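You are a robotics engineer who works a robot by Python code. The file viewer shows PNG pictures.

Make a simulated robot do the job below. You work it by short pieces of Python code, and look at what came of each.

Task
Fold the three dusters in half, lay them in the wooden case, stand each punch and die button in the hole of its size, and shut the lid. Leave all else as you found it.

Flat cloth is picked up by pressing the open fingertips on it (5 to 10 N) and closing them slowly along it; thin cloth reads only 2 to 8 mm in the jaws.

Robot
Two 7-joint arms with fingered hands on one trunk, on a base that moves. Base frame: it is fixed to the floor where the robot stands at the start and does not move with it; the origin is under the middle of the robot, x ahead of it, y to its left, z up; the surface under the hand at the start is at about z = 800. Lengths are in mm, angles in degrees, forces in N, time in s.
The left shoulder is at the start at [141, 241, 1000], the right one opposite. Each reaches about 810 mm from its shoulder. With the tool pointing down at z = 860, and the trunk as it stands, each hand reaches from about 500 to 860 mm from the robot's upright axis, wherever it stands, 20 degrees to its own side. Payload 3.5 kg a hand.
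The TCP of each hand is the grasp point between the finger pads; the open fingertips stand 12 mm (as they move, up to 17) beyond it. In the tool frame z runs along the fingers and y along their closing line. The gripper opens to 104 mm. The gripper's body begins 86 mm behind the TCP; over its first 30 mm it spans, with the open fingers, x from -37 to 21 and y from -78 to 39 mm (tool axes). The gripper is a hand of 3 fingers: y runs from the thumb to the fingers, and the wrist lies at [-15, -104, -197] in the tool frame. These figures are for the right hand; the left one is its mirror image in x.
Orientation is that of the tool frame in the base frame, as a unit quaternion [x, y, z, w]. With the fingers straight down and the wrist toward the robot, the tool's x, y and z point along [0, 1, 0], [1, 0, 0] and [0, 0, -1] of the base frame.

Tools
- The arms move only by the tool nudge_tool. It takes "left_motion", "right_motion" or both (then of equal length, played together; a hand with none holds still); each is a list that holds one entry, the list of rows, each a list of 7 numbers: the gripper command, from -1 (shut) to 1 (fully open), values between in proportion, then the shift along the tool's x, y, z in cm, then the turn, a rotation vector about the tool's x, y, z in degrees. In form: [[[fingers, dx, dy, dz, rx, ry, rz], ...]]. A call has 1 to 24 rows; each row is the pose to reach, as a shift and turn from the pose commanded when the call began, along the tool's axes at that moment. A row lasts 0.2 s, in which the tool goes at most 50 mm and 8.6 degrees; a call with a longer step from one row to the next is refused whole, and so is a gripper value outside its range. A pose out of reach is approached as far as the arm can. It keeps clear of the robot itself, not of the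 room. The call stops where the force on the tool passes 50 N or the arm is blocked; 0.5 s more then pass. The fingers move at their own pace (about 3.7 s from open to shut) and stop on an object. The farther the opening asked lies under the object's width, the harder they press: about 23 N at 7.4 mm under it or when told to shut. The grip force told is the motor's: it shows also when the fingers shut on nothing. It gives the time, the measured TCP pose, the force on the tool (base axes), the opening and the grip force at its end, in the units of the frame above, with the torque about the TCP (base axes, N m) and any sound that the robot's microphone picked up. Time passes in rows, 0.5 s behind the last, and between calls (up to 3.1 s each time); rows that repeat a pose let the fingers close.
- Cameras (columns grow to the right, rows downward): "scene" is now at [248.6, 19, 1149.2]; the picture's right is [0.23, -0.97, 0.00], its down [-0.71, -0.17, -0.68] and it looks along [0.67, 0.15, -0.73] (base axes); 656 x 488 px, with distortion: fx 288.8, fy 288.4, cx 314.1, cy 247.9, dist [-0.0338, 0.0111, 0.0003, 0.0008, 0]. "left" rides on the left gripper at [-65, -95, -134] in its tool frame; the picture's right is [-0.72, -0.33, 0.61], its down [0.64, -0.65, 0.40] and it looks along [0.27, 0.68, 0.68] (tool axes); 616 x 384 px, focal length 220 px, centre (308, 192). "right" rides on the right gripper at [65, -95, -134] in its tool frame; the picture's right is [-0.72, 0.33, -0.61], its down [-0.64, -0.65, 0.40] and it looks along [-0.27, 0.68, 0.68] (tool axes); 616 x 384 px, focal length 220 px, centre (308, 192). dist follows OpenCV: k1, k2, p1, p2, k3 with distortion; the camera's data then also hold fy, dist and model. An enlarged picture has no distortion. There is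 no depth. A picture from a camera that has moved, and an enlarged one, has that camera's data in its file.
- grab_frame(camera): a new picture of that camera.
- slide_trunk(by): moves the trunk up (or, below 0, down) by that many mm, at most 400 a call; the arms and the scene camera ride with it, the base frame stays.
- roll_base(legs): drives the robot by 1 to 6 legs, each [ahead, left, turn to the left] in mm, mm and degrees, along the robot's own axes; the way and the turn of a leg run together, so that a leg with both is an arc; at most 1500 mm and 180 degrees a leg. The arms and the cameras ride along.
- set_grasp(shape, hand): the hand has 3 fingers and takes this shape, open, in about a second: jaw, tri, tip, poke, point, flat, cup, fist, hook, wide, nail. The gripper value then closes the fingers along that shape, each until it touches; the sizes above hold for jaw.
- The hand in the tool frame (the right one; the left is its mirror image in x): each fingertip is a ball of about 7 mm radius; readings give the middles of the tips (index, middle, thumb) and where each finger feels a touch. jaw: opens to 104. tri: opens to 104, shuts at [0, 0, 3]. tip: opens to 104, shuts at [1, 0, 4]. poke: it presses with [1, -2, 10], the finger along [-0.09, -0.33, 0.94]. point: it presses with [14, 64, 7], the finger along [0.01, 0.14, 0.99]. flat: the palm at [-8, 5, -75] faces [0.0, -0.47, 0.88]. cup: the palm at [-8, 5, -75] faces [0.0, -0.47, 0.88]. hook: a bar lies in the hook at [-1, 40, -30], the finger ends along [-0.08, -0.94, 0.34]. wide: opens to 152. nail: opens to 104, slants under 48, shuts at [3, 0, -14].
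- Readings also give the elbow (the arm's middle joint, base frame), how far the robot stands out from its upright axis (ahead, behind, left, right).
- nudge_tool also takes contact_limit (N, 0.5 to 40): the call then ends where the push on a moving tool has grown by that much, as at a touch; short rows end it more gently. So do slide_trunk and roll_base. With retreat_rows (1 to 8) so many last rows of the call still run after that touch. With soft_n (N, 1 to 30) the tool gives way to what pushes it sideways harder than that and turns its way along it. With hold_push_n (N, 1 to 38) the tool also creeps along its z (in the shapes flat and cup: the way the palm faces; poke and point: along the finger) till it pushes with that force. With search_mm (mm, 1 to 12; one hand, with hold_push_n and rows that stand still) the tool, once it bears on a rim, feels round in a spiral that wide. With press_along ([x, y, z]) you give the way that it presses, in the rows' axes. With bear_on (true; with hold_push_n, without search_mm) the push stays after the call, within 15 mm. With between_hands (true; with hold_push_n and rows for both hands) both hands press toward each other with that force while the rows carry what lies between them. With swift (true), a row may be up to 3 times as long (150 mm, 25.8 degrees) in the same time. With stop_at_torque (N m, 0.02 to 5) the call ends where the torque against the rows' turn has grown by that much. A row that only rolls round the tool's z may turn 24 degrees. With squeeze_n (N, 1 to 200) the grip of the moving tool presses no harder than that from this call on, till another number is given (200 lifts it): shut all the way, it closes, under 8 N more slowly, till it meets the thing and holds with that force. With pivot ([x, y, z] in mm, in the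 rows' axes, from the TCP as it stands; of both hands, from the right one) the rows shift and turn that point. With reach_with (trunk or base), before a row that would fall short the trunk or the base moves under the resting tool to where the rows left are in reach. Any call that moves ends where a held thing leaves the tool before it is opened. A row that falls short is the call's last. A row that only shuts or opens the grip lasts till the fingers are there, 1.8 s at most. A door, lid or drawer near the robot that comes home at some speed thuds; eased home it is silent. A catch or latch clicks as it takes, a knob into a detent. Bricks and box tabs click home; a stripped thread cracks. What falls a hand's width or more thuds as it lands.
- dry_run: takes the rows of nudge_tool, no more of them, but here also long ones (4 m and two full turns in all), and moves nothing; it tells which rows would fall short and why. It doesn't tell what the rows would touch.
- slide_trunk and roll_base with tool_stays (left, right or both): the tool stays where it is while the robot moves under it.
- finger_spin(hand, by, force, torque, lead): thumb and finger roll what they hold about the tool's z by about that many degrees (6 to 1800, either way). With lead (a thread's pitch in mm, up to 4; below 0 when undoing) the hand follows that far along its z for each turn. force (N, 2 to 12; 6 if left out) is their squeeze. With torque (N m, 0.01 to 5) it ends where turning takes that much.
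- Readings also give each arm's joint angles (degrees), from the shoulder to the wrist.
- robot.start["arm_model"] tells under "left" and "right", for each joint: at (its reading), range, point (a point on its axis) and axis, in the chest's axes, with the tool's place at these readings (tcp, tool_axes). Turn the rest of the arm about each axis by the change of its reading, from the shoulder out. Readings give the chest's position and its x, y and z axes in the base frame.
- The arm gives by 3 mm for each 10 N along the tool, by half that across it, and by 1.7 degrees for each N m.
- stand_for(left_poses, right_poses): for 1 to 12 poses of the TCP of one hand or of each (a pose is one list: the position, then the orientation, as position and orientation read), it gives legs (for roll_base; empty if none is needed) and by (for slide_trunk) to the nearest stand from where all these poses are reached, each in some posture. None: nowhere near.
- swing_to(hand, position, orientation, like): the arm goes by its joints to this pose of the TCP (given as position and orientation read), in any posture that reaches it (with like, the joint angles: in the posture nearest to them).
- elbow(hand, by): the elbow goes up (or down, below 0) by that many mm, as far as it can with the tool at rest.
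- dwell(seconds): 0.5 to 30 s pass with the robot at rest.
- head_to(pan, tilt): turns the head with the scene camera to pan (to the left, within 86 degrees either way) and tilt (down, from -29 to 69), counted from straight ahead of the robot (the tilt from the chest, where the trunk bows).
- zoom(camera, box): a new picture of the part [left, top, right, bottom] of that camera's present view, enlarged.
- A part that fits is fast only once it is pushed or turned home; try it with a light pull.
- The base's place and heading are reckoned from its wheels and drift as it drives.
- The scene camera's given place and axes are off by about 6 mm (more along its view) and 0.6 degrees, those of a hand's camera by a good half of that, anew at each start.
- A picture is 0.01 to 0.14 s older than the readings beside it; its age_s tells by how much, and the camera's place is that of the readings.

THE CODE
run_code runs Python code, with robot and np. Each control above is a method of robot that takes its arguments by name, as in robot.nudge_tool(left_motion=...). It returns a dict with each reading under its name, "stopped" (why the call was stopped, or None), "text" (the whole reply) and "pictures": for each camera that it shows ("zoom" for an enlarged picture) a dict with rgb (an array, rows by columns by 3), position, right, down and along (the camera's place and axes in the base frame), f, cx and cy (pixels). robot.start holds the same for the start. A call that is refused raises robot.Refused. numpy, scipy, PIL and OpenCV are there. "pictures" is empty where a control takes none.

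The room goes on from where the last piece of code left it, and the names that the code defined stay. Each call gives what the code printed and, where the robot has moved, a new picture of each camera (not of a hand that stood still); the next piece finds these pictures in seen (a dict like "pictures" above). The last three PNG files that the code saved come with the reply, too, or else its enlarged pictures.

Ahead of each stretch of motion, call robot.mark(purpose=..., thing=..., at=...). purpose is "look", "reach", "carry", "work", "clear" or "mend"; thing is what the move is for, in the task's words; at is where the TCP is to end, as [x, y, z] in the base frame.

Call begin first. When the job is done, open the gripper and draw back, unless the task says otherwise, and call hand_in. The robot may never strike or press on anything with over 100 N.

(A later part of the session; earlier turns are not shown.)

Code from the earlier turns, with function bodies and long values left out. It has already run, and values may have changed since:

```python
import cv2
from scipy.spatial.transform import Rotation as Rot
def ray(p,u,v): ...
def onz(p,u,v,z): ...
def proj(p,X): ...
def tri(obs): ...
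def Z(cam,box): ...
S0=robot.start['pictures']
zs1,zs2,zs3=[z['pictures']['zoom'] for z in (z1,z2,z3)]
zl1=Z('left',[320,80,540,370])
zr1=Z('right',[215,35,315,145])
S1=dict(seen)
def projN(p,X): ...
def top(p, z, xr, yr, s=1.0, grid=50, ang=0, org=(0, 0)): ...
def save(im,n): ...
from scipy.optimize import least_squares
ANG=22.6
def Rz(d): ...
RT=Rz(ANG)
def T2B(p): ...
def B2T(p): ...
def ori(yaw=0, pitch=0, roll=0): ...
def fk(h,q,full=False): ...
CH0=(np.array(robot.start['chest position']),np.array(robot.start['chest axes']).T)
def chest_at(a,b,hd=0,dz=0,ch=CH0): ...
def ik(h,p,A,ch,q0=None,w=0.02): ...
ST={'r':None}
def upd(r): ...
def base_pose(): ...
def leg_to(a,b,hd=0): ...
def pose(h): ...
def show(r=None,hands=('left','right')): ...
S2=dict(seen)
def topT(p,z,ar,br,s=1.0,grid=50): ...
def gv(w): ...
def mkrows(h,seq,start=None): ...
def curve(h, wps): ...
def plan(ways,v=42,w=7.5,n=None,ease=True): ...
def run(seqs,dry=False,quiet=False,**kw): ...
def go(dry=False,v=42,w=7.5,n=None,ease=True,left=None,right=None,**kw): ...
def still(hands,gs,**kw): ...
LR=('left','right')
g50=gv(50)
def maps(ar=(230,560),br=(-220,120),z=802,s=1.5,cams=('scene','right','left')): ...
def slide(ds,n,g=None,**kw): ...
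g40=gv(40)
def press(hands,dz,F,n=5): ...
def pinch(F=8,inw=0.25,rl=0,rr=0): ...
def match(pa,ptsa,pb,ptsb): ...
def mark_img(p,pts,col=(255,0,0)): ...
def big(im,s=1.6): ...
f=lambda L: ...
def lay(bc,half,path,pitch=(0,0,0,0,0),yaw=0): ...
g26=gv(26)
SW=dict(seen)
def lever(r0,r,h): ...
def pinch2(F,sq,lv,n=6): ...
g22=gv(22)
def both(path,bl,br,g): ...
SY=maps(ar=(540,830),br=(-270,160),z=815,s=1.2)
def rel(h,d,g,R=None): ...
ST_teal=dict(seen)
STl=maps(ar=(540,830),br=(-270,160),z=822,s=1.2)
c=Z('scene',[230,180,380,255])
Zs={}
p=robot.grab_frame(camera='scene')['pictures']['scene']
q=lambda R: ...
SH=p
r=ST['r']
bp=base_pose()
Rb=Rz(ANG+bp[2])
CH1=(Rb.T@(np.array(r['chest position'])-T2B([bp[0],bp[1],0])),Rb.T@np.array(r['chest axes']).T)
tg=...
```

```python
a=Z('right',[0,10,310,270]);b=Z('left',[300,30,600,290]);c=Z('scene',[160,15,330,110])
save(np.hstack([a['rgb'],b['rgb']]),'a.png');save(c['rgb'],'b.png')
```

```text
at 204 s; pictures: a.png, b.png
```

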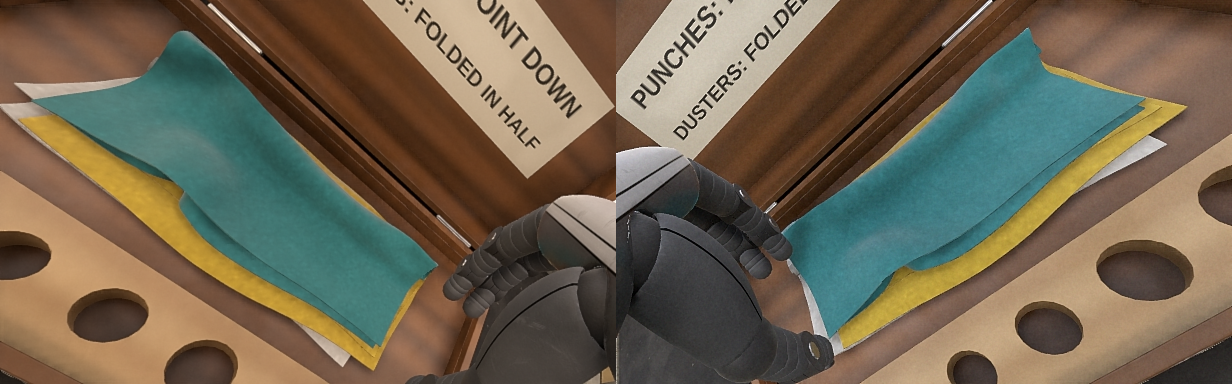

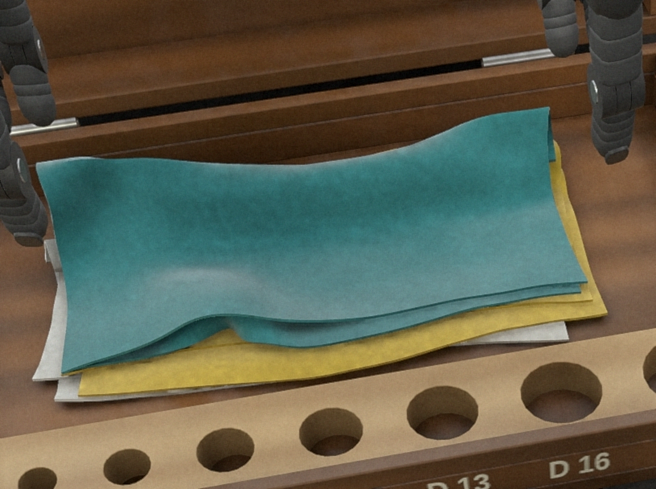

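```python
for k,o in {'Lcrest':[(a,183,31),(c,38,162)],'Rcrest':[(b,413,28),(c,548,107),(a,435,266)],'Lfront':[(a,32,100),(c,63,373),(b,213,340)],'Rfront':[(a,378,340),(b,530,98),(c,587,281)],'yRfront':[(a,376,370),(b,572,106),(c,607,315)],'wR':[(a,346,365),(b,551,143),(c,568,339)]}.items():
    X,e=tri(o);print(k,B2T(X),e)
g10=gv(14)
Wl=[([700,52,895],ori(0,8),g10),([735,55,866],ori(0,12),g10),([755,55,852],ori(0,12),g10),([768,55,843],ori(0,12),g10)]
Wr=[([700,-155,895],ori(0,8),g10),([737,-147,862],ori(0,12),g10),([756,-147,850],ori(0,12),g10),([768,-147,842],ori(0,12),g10)]
sq=plan({'left':Wl,'right':Wr},v=18)
d=robot.dry_run(**{h+'_motion':[mkrows(h,s)] for h,s in sq.items()});print(len(sq['left']),d['text'])
```

```text
Lcrest [737.8  65.5 865.5] [2. 2.]
Rcrest [ 729.5 -171.4  864. ] [1.2 1.8 2.2]
Lfront [655.4  75.6 824.4] [0.8 1.8 1.8]
Rfront [ 659.5 -174.1  828.4] [3.9 1.6 2.4]
yRfront [ 643.8 -183.4  820.7] [0.2 0.5 0.6]
wR [ 634.6 -162.   818.5] [0.4 0.5 0.7]
12 every row is in reach
left fingertips at the last pose, as now bent (base frame): [[720.0, 352.0, 845.0], [714.0, 368.0, 845.0], [659.0, 334.0, 833.0]]
right fingertips at the last pose, as now bent (base frame): [[793.0, 177.0, 845.0], [799.0, 162.0, 845.0], [736.0, 147.0, 832.0]]
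at 204 s; pictures: scene
```

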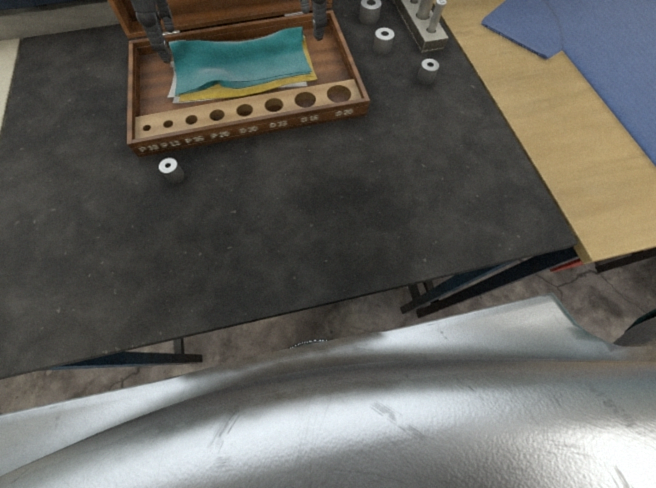

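```python
robot.mark(purpose='work',thing='teal duster (pat the fold flat)',at=T2B([760,-148,845]).tolist())
g12=gv(14)
Wl=[([680,50,890],ori(0,4),g12),([712,53,862],ori(0,6),g12),([740,53,856],ori(0,6),g12),([760,53,846],ori(0,6),g12)]
Wr=[([680,-160,890],ori(0,4),g12),([710,-149,861],ori(0,6),g12),([738,-148,855],ori(0,6),g12),([760,-148,844],ori(0,6),g12)]
r=go(left=Wl,right=Wr,v=14)
robot.mark(purpose='clear',thing='teal duster',at=T2B([660,-190,925]).tolist())
r=go(left=[([758,53,880],ori(0,6),g12),([720,55,910],ori(0,3),g26),([640,60,925],ori(0,0),g40)],right=[([758,-148,880],ori(0,6),g12),([720,-155,910],ori(0,3),g26),([640,-180,925],ori(0,0),g40)],v=28)
a=Z('right',[0,10,310,270]);b=Z('left',[300,30,600,290]);c=Z('scene',[160,15,330,110])
save(np.hstack([a['rgb'],b['rgb']]),'a.png');save(c['rgb'],'b.png');STl2=maps(ar=(540,830),br=(-270,160),z=822,s=1.2)
```

```text
t 206.9 stopped None base [-13.5 -60.   -0.3] chest [94.6, -26.3, 1083.2] {}
  left [760.3  53.3 845.2] ypr [ 0.   5.7 -0.1] F [ 0.3 -0.3 -0.2] Tq [0.04, 0.01, 0.05] w 12.5 g 0.0 tips [[-6.4, 13.8, 4.1], [11.0, 13.9, 3.8], [0.0, -14.7, 2.2]] q [95.1, 11.7, -79.6, 48.8, 49.0, -57.3, 45.1]
  right [ 760.  -147.6  844.3] ypr [ 0.1  6.2 -0.2] F [-0.1 -0.2 -1.7] Tq [0.03, -0.16, 0.02] w 15.2 g 0.0 tips [[6.0, 13.8, 4.0], [-11.2, 14.5, 4.0], [0.3, -13.9, 3.7]] q [103.4, 5.9, -101.6, 43.9, -115.1, 49.5, -128.4]
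t 208.9 stopped None base [-13.5 -59.9  -0.3] chest [94.1, -26.5, 1084.3] {}
  left [639.1  59.8 924.8] ypr [ 0.1  0.3 -0.1] F [ 0.1 -0.5  0.2] Tq [0.1, 0.02, 0.05] w 37.4 g 0.0 tips [[-5.7, 27.1, 4.4], [10.3, 27.2, 4.6], [-0.1, -28.0, 3.0]] q [101.3, 29.1, -77.9, 90.2, 55.1, -81.7, 60.3]
  right [ 639.8 -180.   924.5] ypr [-0.   0.2  0.1] F [ 0.4  0.1 -1.2] Tq [0.01, -0.04, 0.0] w 40.6 g 0.1 tips [[5.8, 26.9, 3.3], [-10.5, 27.8, 4.4], [0.5, -27.5, 2.9]] q [116.7, 28.1, -100.1, 89.0, -112.8, 68.5, -113.0]
at 209 s; pictures: scene, right, left, a.png, b.png, c.png
```

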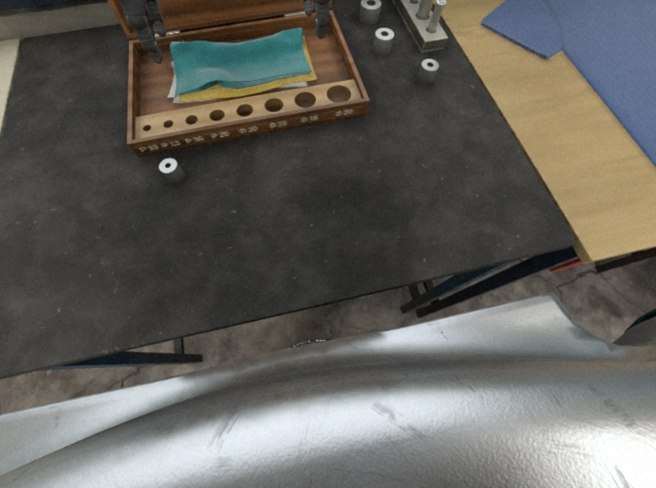

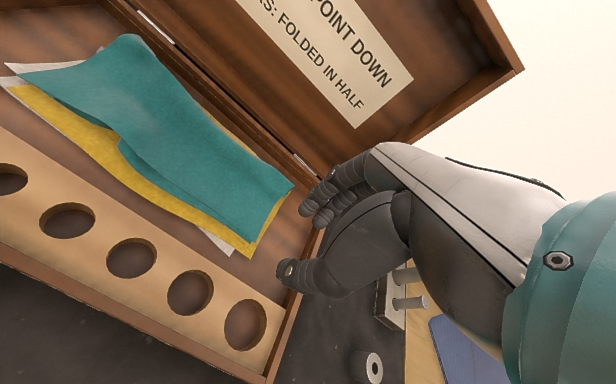

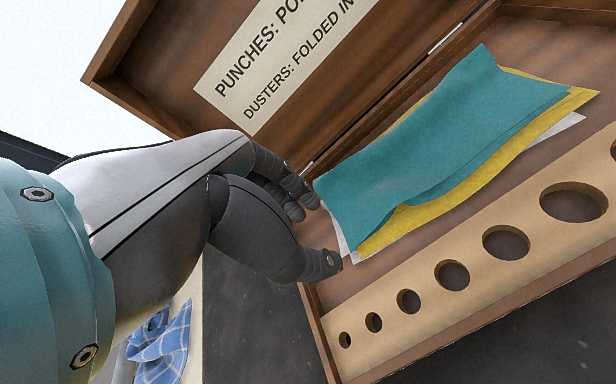

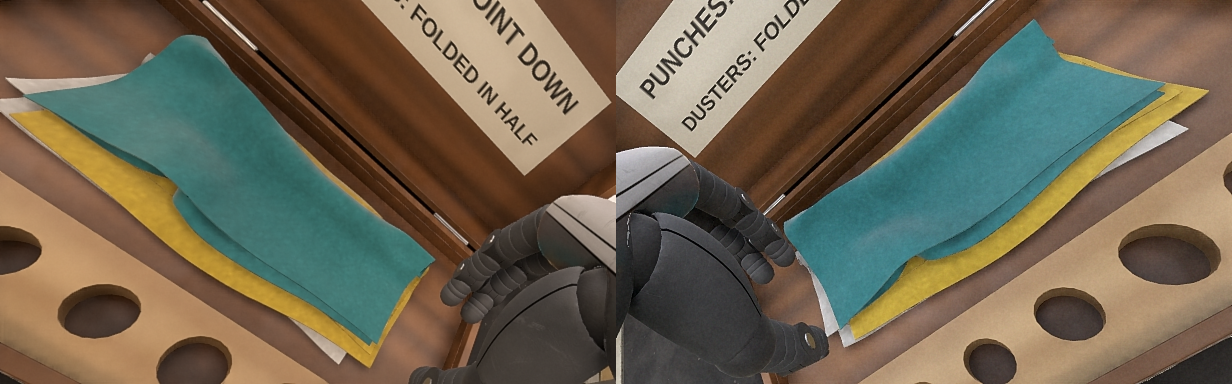

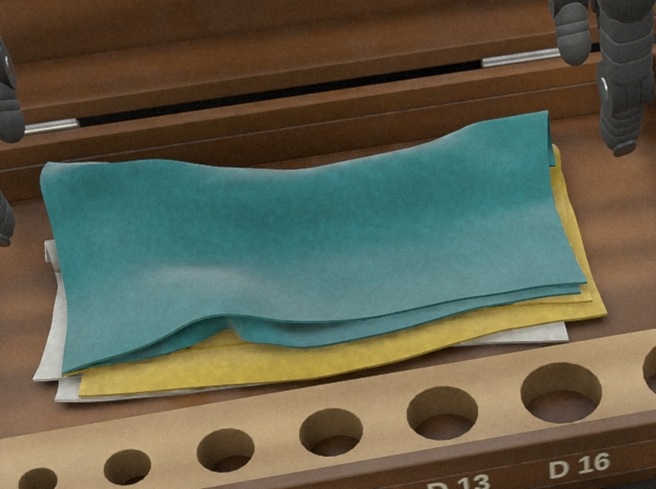

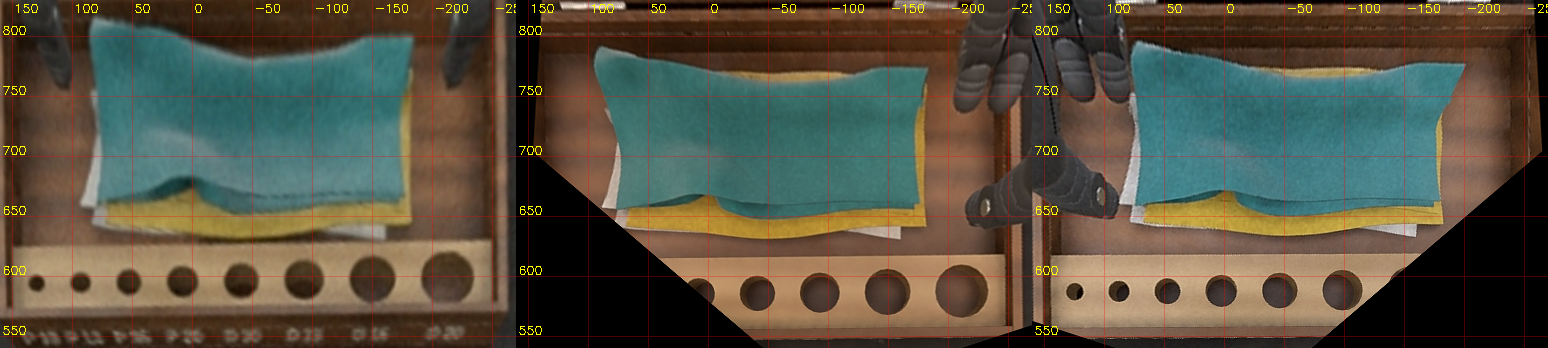

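```python
from scipy.ndimage import map_coordinates, gaussian_filter
def T2Bn(P): return np.asarray(P,float)@RT.T
def fitcirc(p,c0,r0,z,sign=1,rng=(5,2,1.2),n=64,chan=None,angs=None):
    # sign=+1: brighter outside. returns centre, radius, edge pixels, rms
    img=p['rgb'].astype(float);g=img.mean(2) if chan is None else chan(img)
    g=gaussian_filter(g,0.6);H,W=g.shape
    c=np.array(c0[:2],float);r=r0;th=np.linspace(0,2*np.pi,n,endpoint=False) if angs is None else np.radians(np.linspace(*angs,n))
    def samp(c,rr):
        X=np.stack([c[0]+np.cos(th)[:,None]*rr,c[1]+np.sin(th)[:,None]*rr,np.full((n,len(rr)),z)],-1)
        u,v=projN(p,T2Bn(X));ok=(u>1)&(u<W-2)&(v>1)&(v<H-2)
        return map_coordinates(g,[v,u],order=1,mode='nearest'),ok
    best=None
    for dx in np.arange(-rng[0],rng[0]+.1,0.5):
        for dy in np.arange(-rng[0],rng[0]+.1,0.5):
            s,ok=samp(c+[dx,dy],np.array([r-0.7,r+0.7]));sc=np.clip(sign*(s[:,1]-s[:,0]),-25,25)[ok.all(1)].sum()
            if best is None or sc>best[0]: best=(sc,c+[dx,dy])
    c=best[1]
    for w in rng[1:]:
        rr=r+np.arange(-w-0.3,w+0.31,0.05);s,ok=samp(c,rr);d=sign*(s[:,12:]-s[:,:-12]);k=d.argmax(1);amp=d.max(1)
        good=ok.all(1)&(amp>4)&(k>0)&(k<d.shape[1]-1)
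        if good.sum()<n*0.45: return None
        re=rr[k+6];E=np.stack([c[0]+np.cos(th)*re,c[1]+np.sin(th)*re],1)[good]
        so=least_squares(lambda x:np.linalg.norm(E-x[:2],axis=1)-x[2],[*c,r],loss='cauchy',f_scale=0.25);c=so.x[:2];r=so.x[2]
    res=np.linalg.norm(E-c,axis=1)-r;inl=np.abs(res)<0.6
    u,v=projN(p,T2Bn(np.c_[E[inl],np.full(inl.sum(),z)]))
    return dict(c=c,r=r,uv=np.c_[u,v],frac=inl.sum()/n,rms=res[inl].std())
HN=['P10','P13','P16','P20','D10','D13','D16','D20']
H0={'P10':(587,128,6.5),'P13':(587,91,8.3),'P16':(587,50,10),'P20':(587,5,12.5),'D10':(587,-43,14.5),'D13':(587,-94,16.5),'D16':(587,-150,19),'D20':(587,-211,22)}
views={'S0':(0,dict(S0,sz=zs1,lz=zl1)),'S1':(0,S1),'S2':(1,S2),'SW':(2,SW),'SY':(3,SY),'STl':(4,STl),'STl2':(4,STl2),'Zs':(4,{k:v for k,v in Zs.items() if 'rack' in k}),'SH':(4,{'scene':SH})}
camof=lambda k:{'s':'scene','l':'left','r':'right'}[k[0]]
OBS=[]
for vn,(st,ps) in views.items():
    for k,p in ps.items():
        line=[]
        for h in HN:
            a0,b0,r0=H0[h];u,v=proj(p,T2B([a0,b0,828]))
            if not(5<u<p['rgb'].shape[1]-5 and 5<v<p['rgb'].shape[0]-5): continue
            f_=fitcirc(p,(a0,b0),r0,828,rng=(8,2,1.2))
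            if f_ and f_['frac']>0.6: OBS.append(dict(view=vn,st=st,cam=camof(k),p=p,name=h,**f_));line.append(f"{h}:{f_['c'][0]:.1f},{f_['c'][1]:.1f},r{f_['r']:.1f}({f_['frac']:.1f})")
        print(vn,k,' '.join(line))
```

```text
S0 scene P10:589.7,123.5,r6.3(0.6) P13:590.1,87.3,r8.1(0.7) P16:590.5,48.0,r10.2(0.7) P20:590.9,3.9,r12.7(0.8) D10:591.5,-44.1,r14.1(0.8) D13:591.6,-95.5,r16.2(0.7) D16:592.5,-151.5,r18.5(0.7) D20:593.2,-212.7,r21.5(0.7)
S0 right D13:587.7,-97.1,r16.3(0.8) D16:587.8,-152.9,r18.7(0.6)
S0 left P16:588.5,42.5,r10.3(0.9) P20:588.7,-1.3,r12.9(0.9) D10:588.7,-49.3,r14.3(0.9) D13:589.1,-100.6,r16.4(0.9) D16:589.2,-156.4,r18.7(0.9) D20:589.7,-217.5,r21.8(0.9)
S0 sz P10:588.9,123.0,r7.0(1.0) P13:589.3,87.1,r8.5(1.0) P16:589.7,47.5,r10.5(1.0) P20:590.1,3.5,r13.0(1.0) D10:590.5,-44.4,r14.4(1.0) D13:591.1,-95.8,r16.4(1.0) D16:591.7,-151.7,r18.9(1.0) D20:592.2,-213.0,r21.9(0.9)
S0 lz P13:588.1,82.1,r8.5(0.6) P16:588.3,42.6,r10.4(1.0) P20:588.5,-1.3,r13.0(1.0) D10:588.7,-49.2,r14.4(1.0) D13:588.9,-100.5,r16.4(1.0) D16:589.0,-156.2,r18.8(1.0) D20:589.4,-217.3,r21.8(0.9)
S1 scene P10:588.2,124.5,r6.6(0.6) P13:587.9,88.6,r7.9(0.7) P16:588.7,48.8,r10.0(0.7) P20:589.1,4.8,r12.5(0.8) D10:589.1,-43.2,r14.1(0.7) D13:589.8,-94.6,r16.2(0.8) D16:589.7,-150.5,r18.7(0.8) D20:590.2,-211.7,r21.7(0.7)
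S1 right D13:587.7,-97.1,r16.3(0.8) D16:588.1,-152.9,r18.7(0.7)
S1 left P16:588.4,42.5,r10.3(0.9) P20:588.7,-1.3,r12.9(1.0) D10:588.7,-49.3,r14.3(0.9) D13:589.1,-100.6,r16.4(0.9) D16:589.2,-156.4,r18.7(0.9) D20:589.6,-217.7,r21.8(0.8)
S2 scene P10:590.4,123.7,r6.1(0.7) P13:590.5,87.3,r8.1(0.6) P16:590.9,47.9,r10.0(0.6) P20:591.5,3.9,r12.4(0.7) D10:592.2,-44.4,r14.0(0.8) D13:592.8,-96.1,r15.9(0.7) D20:593.2,-213.3,r21.5(0.6)
S2 right P13:586.6,85.8,r8.1(0.6) D10:587.6,-45.7,r14.1(0.6) D13:587.6,-97.1,r16.0(0.6)
S2 left P10:589.7,117.6,r6.8(0.8) P13:589.8,81.7,r8.3(0.8) P16:589.8,42.3,r10.3(0.8) P20:589.6,-1.7,r12.8(0.8) D10:589.8,-49.4,r14.3(0.8) D13:589.7,-100.7,r16.3(0.8) D16:589.6,-156.2,r18.8(0.7) D20:589.5,-217.0,r21.7(0.7)
SW scene P10:591.2,124.5,r6.3(0.7) P16:592.3,48.7,r9.5(0.6) P20:592.3,4.6,r12.5(0.6) D10:592.4,-43.7,r13.9(0.7) D13:592.7,-95.0,r16.1(0.7) D16:593.4,-151.3,r18.5(0.6)
SW right 
SW left 
SY scene P16:590.9,52.5,r9.5(0.6) P20:591.0,8.8,r12.4(0.8) D13:592.4,-90.9,r16.0(0.6) D16:593.4,-146.9,r18.6(0.7) D20:593.6,-208.3,r21.5(0.6)
SY right D10:588.8,-41.0,r14.2(0.7) D13:589.3,-91.7,r16.1(0.7)
SY left P20:590.5,3.1,r12.9(0.8) D10:590.7,-44.4,r14.3(1.0)
STl scene P13:588.0,92.4,r7.7(0.6) P20:588.7,8.3,r12.6(0.7) D10:589.4,-39.8,r13.9(0.7) D13:589.9,-91.3,r16.1(0.7) D16:590.4,-147.5,r18.6(0.7)
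STl right D10:584.8,-42.4,r14.3(1.0) D13:585.4,-93.1,r16.2(1.0) D16:586.0,-148.2,r18.6(1.0) D20:586.7,-208.3,r21.5(1.0)
STl left P10:586.1,121.3,r7.0(1.0) P13:586.3,85.4,r8.4(1.0) P16:586.5,46.0,r10.4(1.0) P20:586.8,2.3,r12.9(1.0) D10:587.0,-45.4,r14.4(1.0) D13:587.3,-96.3,r16.3(1.0)
STl2 scene P10:587.5,126.5,r6.3(0.6) P13:588.0,90.6,r8.0(0.6) P16:588.6,51.0,r10.1(0.7) P20:589.3,7.0,r12.6(0.7) D10:589.8,-41.3,r14.0(0.8) D13:590.6,-92.8,r16.0(0.9) D16:590.9,-148.8,r18.7(0.8) D20:592.1,-210.2,r21.7(0.7)
STl2 right D10:584.8,-42.6,r14.3(1.0) D13:585.4,-93.4,r16.2(1.0) D16:586.0,-148.4,r18.6(1.0) D20:586.7,-208.6,r21.4(1.0)
STl2 left P10:586.2,121.4,r6.9(1.0) P13:586.4,85.6,r8.5(1.0) P16:586.6,46.1,r10.4(1.0) P20:586.9,2.5,r12.9(1.0) D10:587.2,-45.1,r14.3(1.0) D13:587.4,-96.0,r16.3(1.0)
Zs s_rack P10:586.4,127.2,r7.0(1.0) P13:586.8,91.2,r8.5(1.0) P16:587.3,51.5,r10.4(1.0) P20:587.8,7.5,r13.0(1.0) D10:588.2,-40.5,r14.5(1.0) D13:588.8,-92.0,r16.5(1.0) D16:589.5,-148.0,r19.0(1.0) D20:590.1,-209.4,r21.9(1.0)
Zs l_rack1 P10:585.7,121.0,r7.1(1.0) P13:585.9,85.1,r8.5(1.0) P16:586.1,45.8,r10.5(1.0) P20:586.4,2.2,r12.9(1.0)
Zs l_rack2 D10:586.8,-45.3,r14.4(1.0) D13:587.0,-96.3,r16.3(1.0)
Zs r_rack1 D10:584.7,-42.7,r14.4(1.0) D13:585.3,-93.5,r16.2(1.0)
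Zs r_rack2 D13:585.3,-93.5,r16.3(1.0) D16:585.9,-148.6,r18.6(1.0) D20:586.6,-208.8,r21.5(1.0)
SH scene P10:587.9,126.8,r6.3(0.8) P13:588.1,90.4,r8.0(0.7) P16:588.9,50.9,r10.1(0.6) P20:589.3,6.9,r12.6(0.7) D10:590.0,-41.2,r14.0(0.8) D13:590.7,-92.8,r16.0(0.9) D16:591.0,-148.7,r18.6(0.8) D20:592.0,-210.1,r21.6(0.6)
at 209 s; pictures: none, as the robot has not moved
```

```python
P0={'A':(822,-341,20.5,833),'B':(722,-339,17.5,833),'C':(620,-395,15,833),'D':(495,83,13,833),'p16':(862,-437,11.5,877),'p10':(817,-437,8,877),'p20':(770,-438,14,877),'p13':(724,-438,9.7,877)}
views2={'S0':(0,{'s1':zs1,'s2':zs2,'l1':zl1,'l2':S0['left'],'r1':zr1}),'S2':(1,S2),'SY':(3,SY),'STl':(4,STl),'STl2':(4,STl2),'Zs':(4,{k:Zs[k] for k in('s_parts','s_D','r_parts')}),'teal':(5,ST_teal),'SH':(4,{'scene':SH})}
OBS2=[]
for vn,(st,ps) in views2.items():
    for k,p in ps.items():
        line=[]
        for h,(a0,b0,r0,z0) in P0.items():
            u,v=proj(p,T2B([a0,b0,z0]))
            if not(5<u<p['rgb'].shape[1]-5 and 5<v<p['rgb'].shape[0]-5): continue
            f_=fitcirc(p,(a0,b0),r0,z0,sign=-1,rng=(12,2.5,1.2))
            if f_ and f_['frac']>0.6:
                OBS2.append(dict(view=vn,st=st,cam=camof(k),p=p,name=h,**f_));line.append(f"{h}:{f_['c'][0]:.1f},{f_['c'][1]:.1f},r{f_['r']:.1f}({f_['frac']:.1f})")
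        print(vn,k,' '.join(line))
```

```text
S0 s1 A:831.9,-344.3,r22.0(0.8) D:497.3,87.6,r14.0(1.0)
S0 s2 A:831.6,-344.4,r21.8(0.9) B:727.4,-341.2,r18.7(1.0) C:623.9,-397.0,r16.1(1.0) p16:874.6,-442.1,r11.8(0.9) p10:829.4,-442.2,r8.2(0.9) p20:778.4,-442.5,r14.2(1.0) p13:729.4,-442.9,r9.5(0.9)
S0 l1 D:494.5,82.5,r14.0(0.9)
S0 l2 C:618.3,-401.2,r16.1(0.6) D:494.7,82.4,r14.1(1.0)
S0 r1 A:826.2,-342.6,r21.8(0.9) B:722.4,-340.0,r18.6(1.0) C:619.4,-396.0,r16.0(1.0) p16:867.4,-439.0,r11.7(0.7) p10:822.9,-439.5,r8.0(0.8) p20:772.2,-440.4,r14.1(0.9) p13:723.8,-440.9,r9.6(0.9)
S2 scene D:499.3,87.8,r14.1(0.7)
S2 right D:495.2,87.5,r14.1(0.8)
S2 left D:496.9,81.5,r14.1(1.0)
SY scene D:498.4,92.6,r14.2(0.8)
SY right B:719.0,-331.5,r18.3(0.9)
SY left 
STl scene D:495.2,91.9,r14.3(0.8)
STl right C:615.1,-387.7,r15.9(0.6)
STl left 
STl2 scene C:624.0,-394.0,r16.1(0.7) D:496.1,90.8,r14.3(0.8)
STl2 right C:615.3,-388.0,r15.8(0.7)
STl2 left 
Zs s_parts A:828.5,-339.8,r21.7(0.9) B:724.7,-336.9,r18.6(1.0) C:621.6,-392.8,r16.1(1.0) p16:870.9,-436.6,r11.7(0.9) p10:826.2,-437.2,r8.1(1.0) p20:775.3,-437.6,r14.1(1.0) p13:726.6,-438.1,r9.5(1.0)
Zs s_D D:494.3,91.1,r13.9(1.0)
Zs r_parts C:615.1,-388.6,r15.7(0.8) p13:716.7,-431.5,r9.3(0.7)
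teal scene 
teal right C:616.7,-389.0,r16.1(0.7)
teal left C:620.8,-395.7,r16.2(0.7) D:497.2,91.3,r14.4(0.7)
SH scene B:728.0,-338.1,r18.9(0.6) C:624.4,-394.2,r16.4(0.7) D:496.2,90.9,r14.3(0.8)
at 209 s; pictures: none, as the robot has not moved
```

```python
CAMS=['scene','left','right']
def fixcam(p,x):
    M=np.array([p['right'],p['down'],p['along']],float).T
    U,_,Vt=np.linalg.svd(M);M=U@Vt
    q=dict(p);q['position']=np.array(p['position'])+M@x[:3];M2=M@Rot.from_rotvec(np.radians(x[3:6])).as_matrix()
    q['right'],q['down'],q['along']=M2.T;return q
def raysN(p,uv):
    uv=np.array(uv,float).reshape(-1,2)
    if p.get('dist') is not None:
        K=np.array([[p['f'],0,p['cx']],[0,p.get('fy',p['f']),p['cy']],[0,0,1]]);xy=cv2.undistortPoints(uv[:,None,:],K,np.array(p['dist'],float))[:,0]
    else: xy=(uv-[p['cx'],p['cy']])/p['f']
    return np.c_[xy,np.ones(len(xy))]
ALL=[o for o in OBS if o['frac']>0.85]+[o for o in OBS2 if o['frac']>0.75]
for o in ALL: o['n']=raysN(o['p'],o['uv'][::3])
names=HN+list(P0)
corner={'wFR':[(0,'scene',zs1,551,290),(0,'left',zl1,487,106),(0,'right',S0['right'],127,107),(1,'scene',S2['scene'],392,253),(1,'right',S2['right'],217,160)],
'wFL':[(0,'scene',zs1,159,327),(0,'left',zl1,342,315),(1,'scene',S2['scene'],238,249),(1,'left',S2['left'],427,189),(1,'right',S2['right'],89,49)],
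'tFL':[(0,'scene',zs1,589,277),(0,'left',zl1,494,81),(0,'right',S0['right'],148,116),(1,'scene',S2['scene'],408,251),(1,'right',S2['right'],231,168)],
'tNL':[(0,'scene',S0['scene'],447,445),(0,'right',S0['right'],51,274),(1,'scene',S2['scene'],463,424),(1,'right',S2['right'],106,297)],
'wNR':[(0,'scene',S0['scene'],410,462),(1,'scene',S2['scene'],426,432),(1,'right',S2['right'],63,284)]}
def unpack(x):
    cam={c:x[6*i:6*i+6] for i,c in enumerate(CAMS)};i=18
    dr={s:x[i+3*j:i+3*j+3] for j,s in enumerate((0,1,2,3,5))};dr[4]=np.zeros(3);i+=15
    cir={n:x[i+3*j:i+3*j+3] for j,n in enumerate(names)};i+=3*len(names)
    zz=x[i:i+3];i+=3
    co={n:x[i+2*j:i+2*j+2] for j,n in enumerate(corner)}
    return cam,dr,cir,zz,co
zi=lambda n:0 if n in HN else(1 if n in'ABCD' else 2)
def back(p,n,z,d):
    M=np.array([p['right'],p['down'],p['along']]);D=n@M;o=p['position'];X=o+D*((z-o[2])/D[:,2])[:,None];dist=np.linalg.norm(X-o,axis=1).mean()
    X=X@RT;return ((X-[600,-100,0])@Rz(d[2]).T+[600+d[0],-100+d[1],0])[:,:2],dist
def res(x):
    cam,dr,cir,zz,co=unpack(x);R=[]
    for o in ALL:
        E,dist=back(fixcam(o['p'],cam[o['cam']]),o['n'],zz[zi(o['name'])],dr[o['st']]);c=cir[o['name']]
        R.append((np.linalg.norm(E-c[:2],axis=1)-c[2])/(0.5+dist/800)/2)
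    for n,L in corner.items():
        for st,cm,p,u,v in L:
            E,dist=back(fixcam(p,cam[cm]),raysN(p,[u,v]),801.5,dr[st]);R.append((E[0]-co[n])/(0.5+dist/p['f']*0.7))
    for c in CAMS: R.append(cam[c]/(np.array([5,5,8,.5,.5,.5])*(1 if c=='scene' else 0.55)))
    for s in dr: R.append(dr[s]/[5,5,0.5])
    return np.concatenate(R)
x0=np.r_[np.zeros(33),np.concatenate([(H0[n] if n in H0 else P0[n][:3]) for n in names]),828,833,877,520,-192,528,66,524,-222,265,-220,257,-178]
so=least_squares(res,x0,loss='soft_l1');CAL,dr,cir,zz,co=unpack(so.x)
np.set_printoptions(precision=2)
print(CAL);print(dr);print(zz);[print(k,v) for k,v in cir.items()];print(np.sqrt((so.fun**2).mean()))
cov=np.linalg.inv(so.jac.T@so.jac);sd=np.sqrt(np.diag(cov));print(sd[:18],unpack(sd)[3])
np.set_printoptions(precision=1)
```

```text
{'scene': array([ 3.73,  0.97,  1.83, -0.3 , -0.03, -0.05]), 'left': array([-0.28,  2.15,  2.6 , -0.19,  0.11, -0.22]), 'right': array([ 1.91, -0.79,  2.4 , -0.2 , -0.02, -0.29])}
{0: array([-2.3,  3.7,  0.1]), 1: array([-3.4 ,  4.53,  0.21]), 2: array([ 0.,  0., -0.]), 3: array([-3.06, -1.02,  0.11]), 5: array([-0., -0.,  0.]), 4: array([0., 0., 0.])}
[823.15 830.55 874.18]
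P10 [585.67 124.16   7.04]
P13 [586.08  87.99   8.54]
P16 [586.52  48.38  10.49]
P20 [587.01   4.24  13.  ]
D10 [587.4  -43.88  14.49]
D13 [588.03 -95.49  16.46]
D16 [ 588.69 -151.66   18.93]
D20 [ 589.5  -213.15   21.94]
A [ 822.93 -340.92   21.55]
B [ 720.35 -338.37   18.52]
C [ 618.37 -394.91   15.98]
D [492.14  87.48  14.08]
p16 [ 865.07 -437.13   11.58]
p10 [ 820.95 -437.89    8.04]
p20 [ 770.94 -438.69   13.99]
p13 [ 723.   -439.5     9.46]
0.16056530351689866
[2.1  1.4  1.01 0.12 0.15 0.08 1.53 1.68 1.32 0.15 0.17 0.14 1.67 1.36 1.14 0.09 0.15 0.1 ] [1.17 1.23 1.65]
at 209 s; pictures: none, as the robot has not moved
```

```python
def shot(c): return fixcam(robot.grab_frame(camera=c)['pictures'][c],CAL[c])
def ZZ(c,box): return fixcam(Z(c,box),CAL[c])
def maps(ar=(230,560),br=(-220,120),z=802,s=1.5,cams=('scene','right','left')):
    P={c:shot(c) for c in cams}
    save(np.hstack([topT(P[c],z,ar,br,s) for c in cams]),'c.png');return P
rl=ZZ('right',[70,20,190,110]);rr=ZZ('right',[225,140,315,230]);ll=ZZ('left',[300,140,400,230]);lr=ZZ('left',[430,30,530,110]);sl=ZZ('scene',[160,25,220,80]);sr=ZZ('scene',[265,15,325,70])
save(np.vstack([np.hstack([rl['rgb'],ll['rgb']]),np.hstack([rr['rgb'],lr['rgb']])]),'a.png');save(np.hstack([sl['rgb'],sr['rgb']]),'b.png')
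```

```text
at 209 s; pictures: a.png, b.png
```

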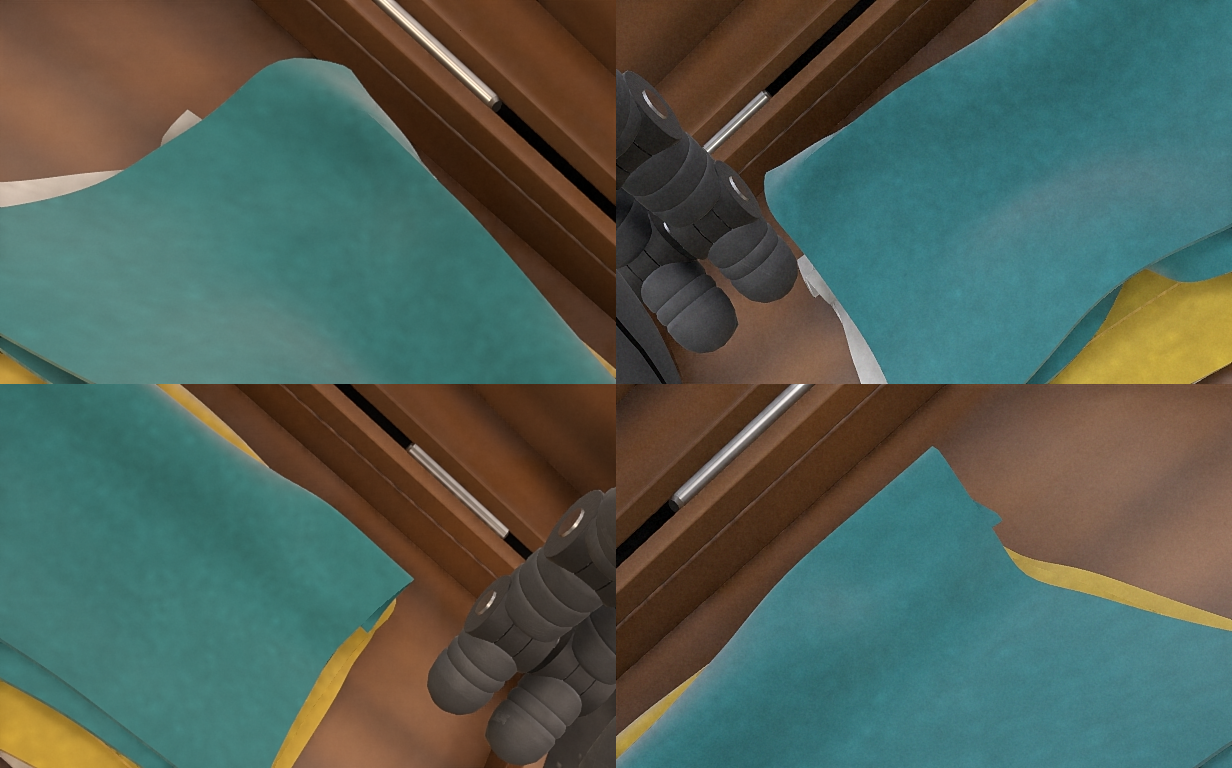

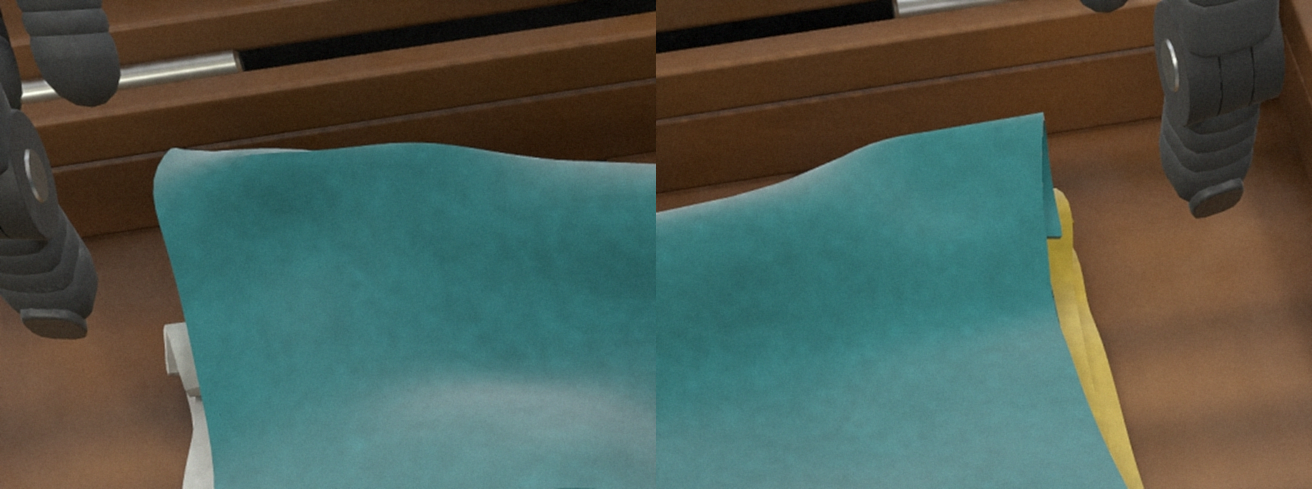

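```python
for k,o in {'Rcrest':[(rr,413,580-384),(lr,934-616,446-384),(sr,1043-656,114)],'Rvalley':[(rr,367,631-384),(lr,1003-616,521-384),(sr,1060-656,237)],'Lback':[(rl,350,70),(ll,767-616,172),(sl,176,149)],'Ltop':[(rl,275,64),(sl,154,190)],
  'hingeL':[(rl,497,103),(ll,768-616,93),(sl,240,60)],'hingeR':[(rr,411,449-384),(lr,676-616,504-384),(sr,896-656,8)]}.items():
    X,e=tri(o);print(k,B2T(X),e)
match(lr,[(900-616,475-384),(850-616,515-384),(790-616,570-384)],rr,[(413,196),(370,158),(320,116),(270,83)])
match(sl,[(250,151),(320,149),(420,143),(520,155)],rl,[(350,70),(385,112),(420,160),(480,235),(560,325)])
```

```text
Rcrest [ 754.8 -180.1  841.4] [0.3 0.2 0.1]
Rvalley [ 738.4 -180.   825.5] [0.8 0.6 0.2]
Lback [769.7  66.8 841.8] [0.4 0.2 0.4]
Ltop [750.9  70.3 844.8] [0.3 0.3]
hingeL [808.9  54.1 834.8] [0.6 0.3 0.3]
hingeR [ 812.9 -156.4  832.9] [0.2 0.5 0.3]
(284, 91) [296.6 100.5] [ 700.1 -128.   896.7] [0. 0.]
(234, 131) [320.2 116.1] [ 724.8 -137.1  872.4] [0.1 0.1]
(174, 186) [320.2 116.1] [ 749.1 -139.9  847.2] [0.1 0.1]
(250, 151) [395.4 126.3] [767.3  51.4 840.2] [0. 0.]
(320, 149) [429.2 171.5] [760.2  35.4 843. ] [0. 0.]
(420, 143) [481.9 237.1] [751.5  12.9 846.6] [0. 0.]
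(520, 155) [545.  308.1] [753.1  -6.8 840.3] [0. 0.]
at 209 s; pictures: none, as the robot has not moved
```

```python
robot.mark(purpose='mend',thing='teal duster (pull the tuck out of its fold)',at=T2B([749,-152,840]).tolist())
g36=gv(36)
r=go(left=[([720,47,895],ori(0,0),g36),([756,42,868],ori(0,0),g36),([758,42,841],ori(0,0),g36)],right=[([715,-160,895],ori(0,0),g36),([747,-152,868],ori(0,0),g36),([749,-152,839],ori(0,0),g36)],v=22)
a=ZZ('right',[220,165,380,325]);b=ZZ('left',[245,160,405,320]);c=ZZ('right',[0,0,190,120]);d=ZZ('left',[426,0,616,120])
save(np.vstack([np.hstack([a['rgb'],b['rgb']]),np.hstack([d['rgb'],c['rgb']])]),'b.png')
r=still(LR,[-1]*4,squeeze_n=7)
a=ZZ('right',[220,165,380,325]);b=ZZ('left',[245,160,405,320]);c=ZZ('right',[0,0,190,120]);d=ZZ('left',[426,0,616,120])
save(np.vstack([np.hstack([a['rgb'],b['rgb']]),np.hstack([d['rgb'],c['rgb']])]),'a.png')
```

```text
t 211.3 stopped None base [-13.5 -60.   -0.3] chest [94.2, -26.4, 1084.3] {}
  left [758.4  42.4 840.5] ypr [-0. -0.  0.] F [ 0.2 -0.6  0.1] Tq [0.09, 0.02, 0.07] w 35.7 g 0.1 tips [[-5.8, 24.8, 3.7], [11.2, 26.1, 2.9], [0.1, -26.1, 2.6]] q [96.1, 4.0, -76.6, 34.3, 54.5, -58.8, 35.3]
  right [ 749.5 -152.3  838.4] ypr [-0.  -0.1  0.1] F [ 0.2 -0.4 -0.4] Tq [0.05, -0.01, 0.04] w 37.3 g 0.0 tips [[6.0, 24.5, 3.7], [-10.6, 26.1, 3.9], [0.4, -26.0, 3.3]] q [102.4, 3.7, -98.8, 37.1, -107.8, 53.4, -137.8]
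t 214.1 stopped None base [-13.5 -59.9  -0.3] chest [94.1, -26.5, 1084.3] {}
  left [758.3  42.2 840.5] ypr [-0.   0.1 -0.1] F [ 0.2 -0.4  0.4] Tq [0.07, 0.05, 0.06] w 0.0 g 7.2 tips [[-6.4, 5.3, 4.8], [10.7, 3.1, 4.0], [-1.1, -7.9, 4.2]] q [96.1, 4.0, -76.6, 34.4, 54.5, -58.9, 35.4]
  right [ 749.4 -152.2  838.7] ypr [-0.  -0.1  0.2] F [-0.2  0.3 -0.3] Tq [-0.01, -0.06, -0.02] w 0.0 g 7.1 tips [[7.7, 2.8, 4.5], [-11.0, 0.7, 5.3], [-0.5, -10.6, 3.7]] q [102.5, 3.7, -98.8, 37.2, -107.8, 53.4, -137.8]
at 214 s; pictures: scene, right, left, b.png, a.png
```

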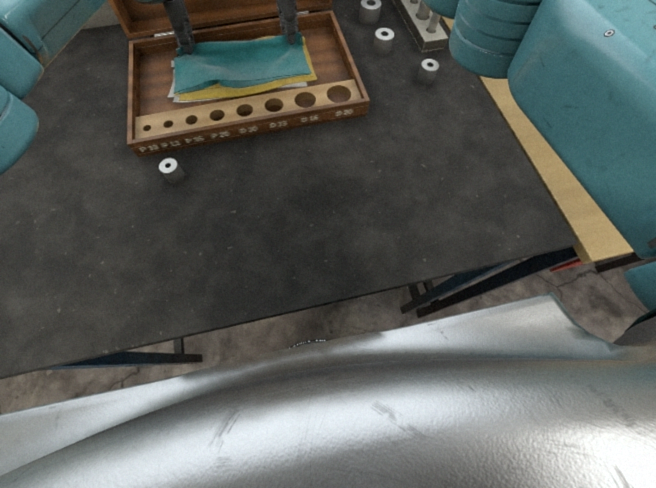

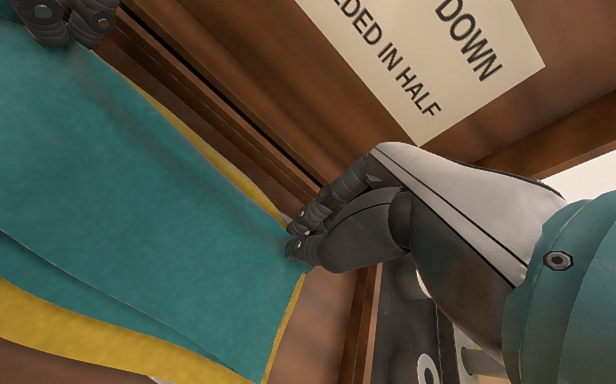

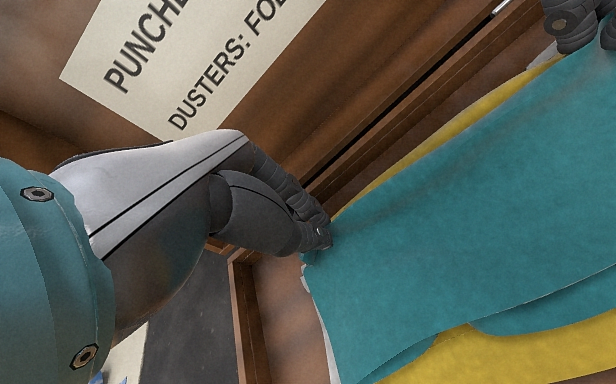

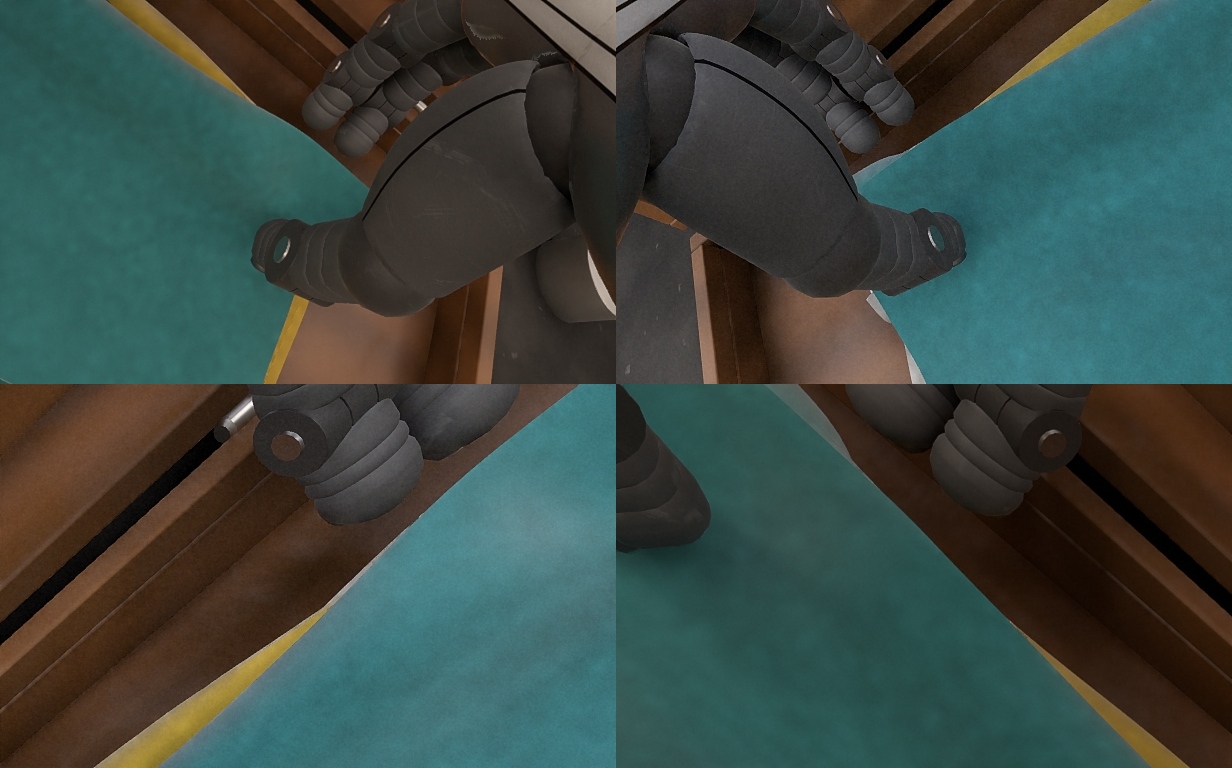

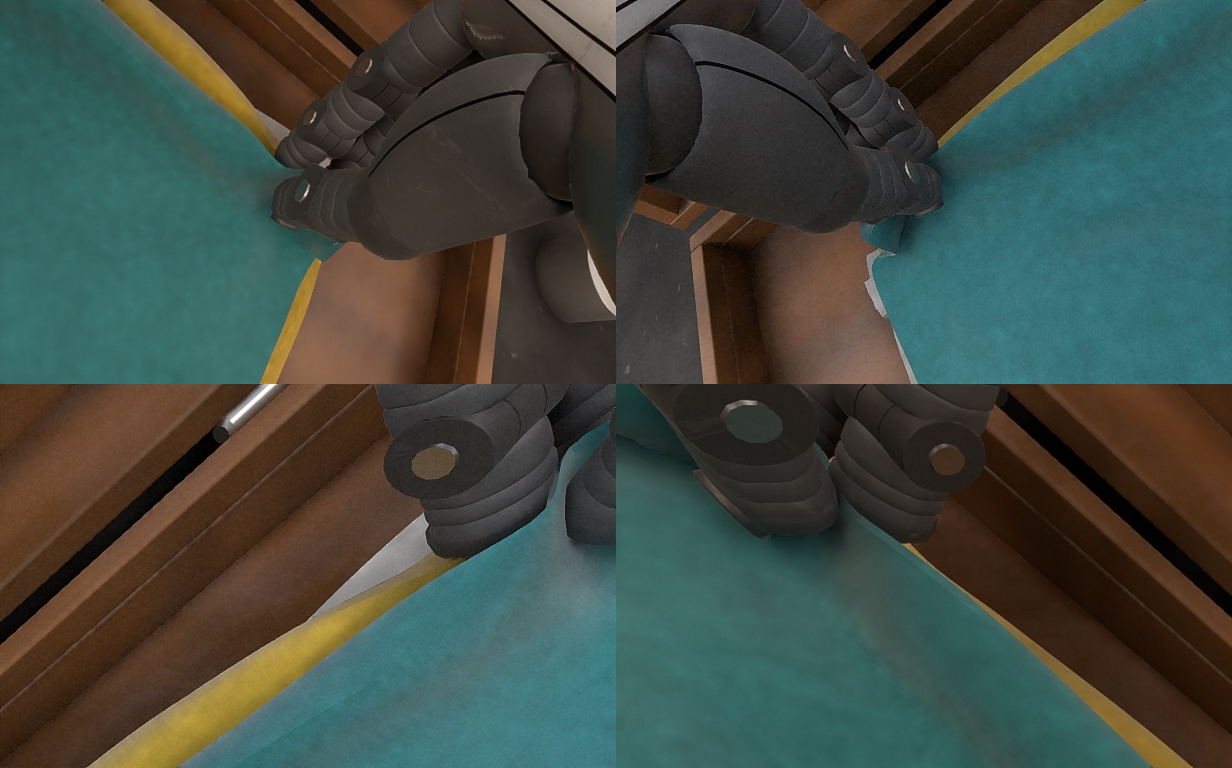

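```python
r=go(left=[([753,43,860],ori(0,0),-1),([738,43,885],ori(0,0),-1),([716,43,904],ori(0,0),-1)],right=[([745,-153,858],ori(0,0),-1),([732,-153,882],ori(0,0),-1),([711,-153,901],ori(0,0),-1)],v=13)
c=ZZ('scene',[150,0,335,110]);save(c['rgb'],'b.png')
```

```text
t 216.2 stopped None base [-13.5 -60.   -0.3] chest [94.2, -26.6, 1084.0] {}
  left [715.9  42.5 903.9] ypr [ 0.1 -0.3  0.1] F [ 0.2 -0.3  0. ] Tq [0.05, 0.01, 0.03] w 0.0 g 6.9 tips [[-6.4, 5.3, 4.8], [10.7, 3.1, 4.0], [-1.1, -7.9, 4.2]] q [101.0, 15.4, -78.4, 60.6, 55.7, -71.9, 47.2]
  right [ 710.6 -153.6  901.5] ypr [-0.  -0.1 -0.3] F [ 0.2  0.  -1.5] Tq [0.03, -0.07, 0.0] w 0.0 g 7.3 tips [[7.7, 2.8, 4.5], [-11.0, 0.7, 5.3], [-0.5, -10.6, 3.7]] q [111.1, 13.8, -99.3, 60.9, -109.7, 62.6, -126.0]
at 216 s; pictures: scene, right, left, b.png
```

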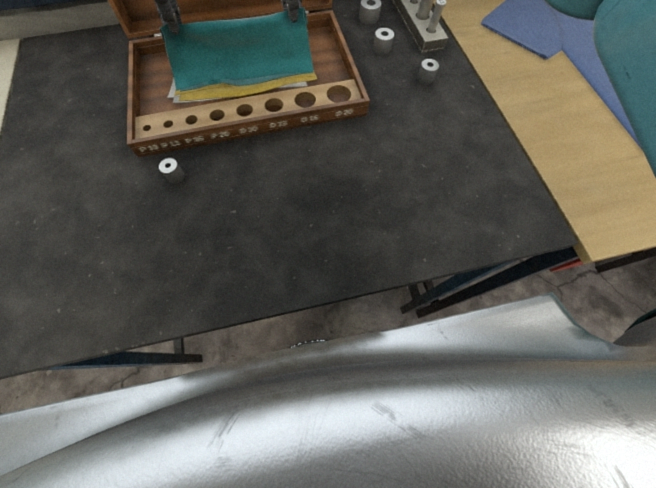

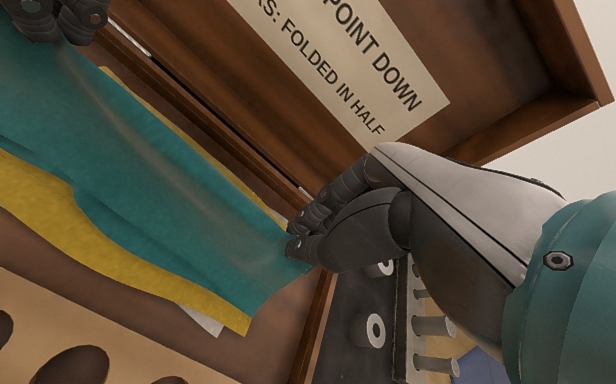

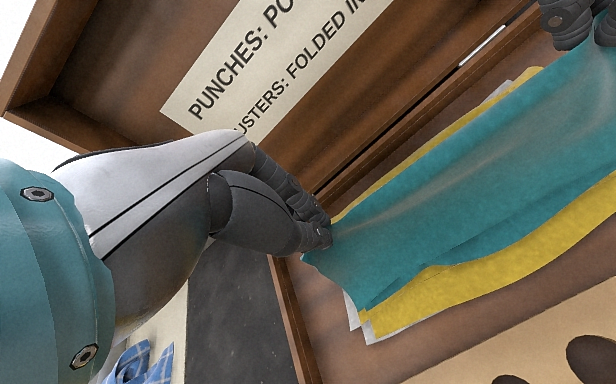

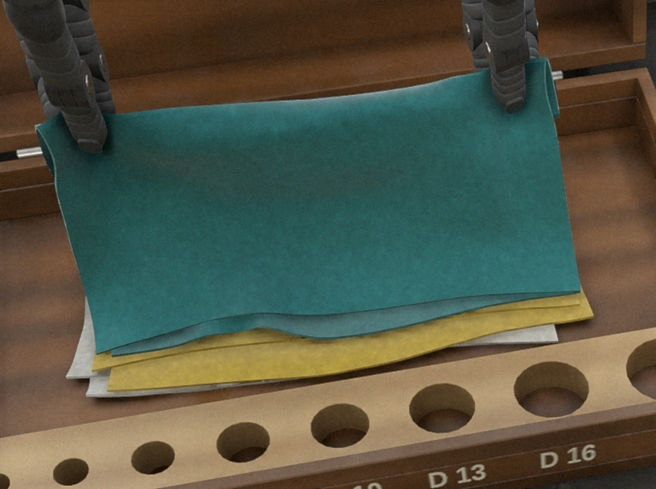

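```python
a=ZZ('right',[255,205,345,295]);b=ZZ('left',[275,200,365,290]);c=ZZ('right',[0,0,130,82]);d=ZZ('left',[500,0,616,82])
save(np.vstack([np.hstack([b['rgb'],a['rgb']]),np.hstack([c['rgb'],d['rgb']])]),'a.png')
sl=ZZ('scene',[150,5,210,60]);sr=ZZ('scene',[270,0,330,50]);save(np.hstack([sl['rgb'],sr['rgb']]),'b.png')
```

```text
at 216 s; pictures: a.png, b.png
```

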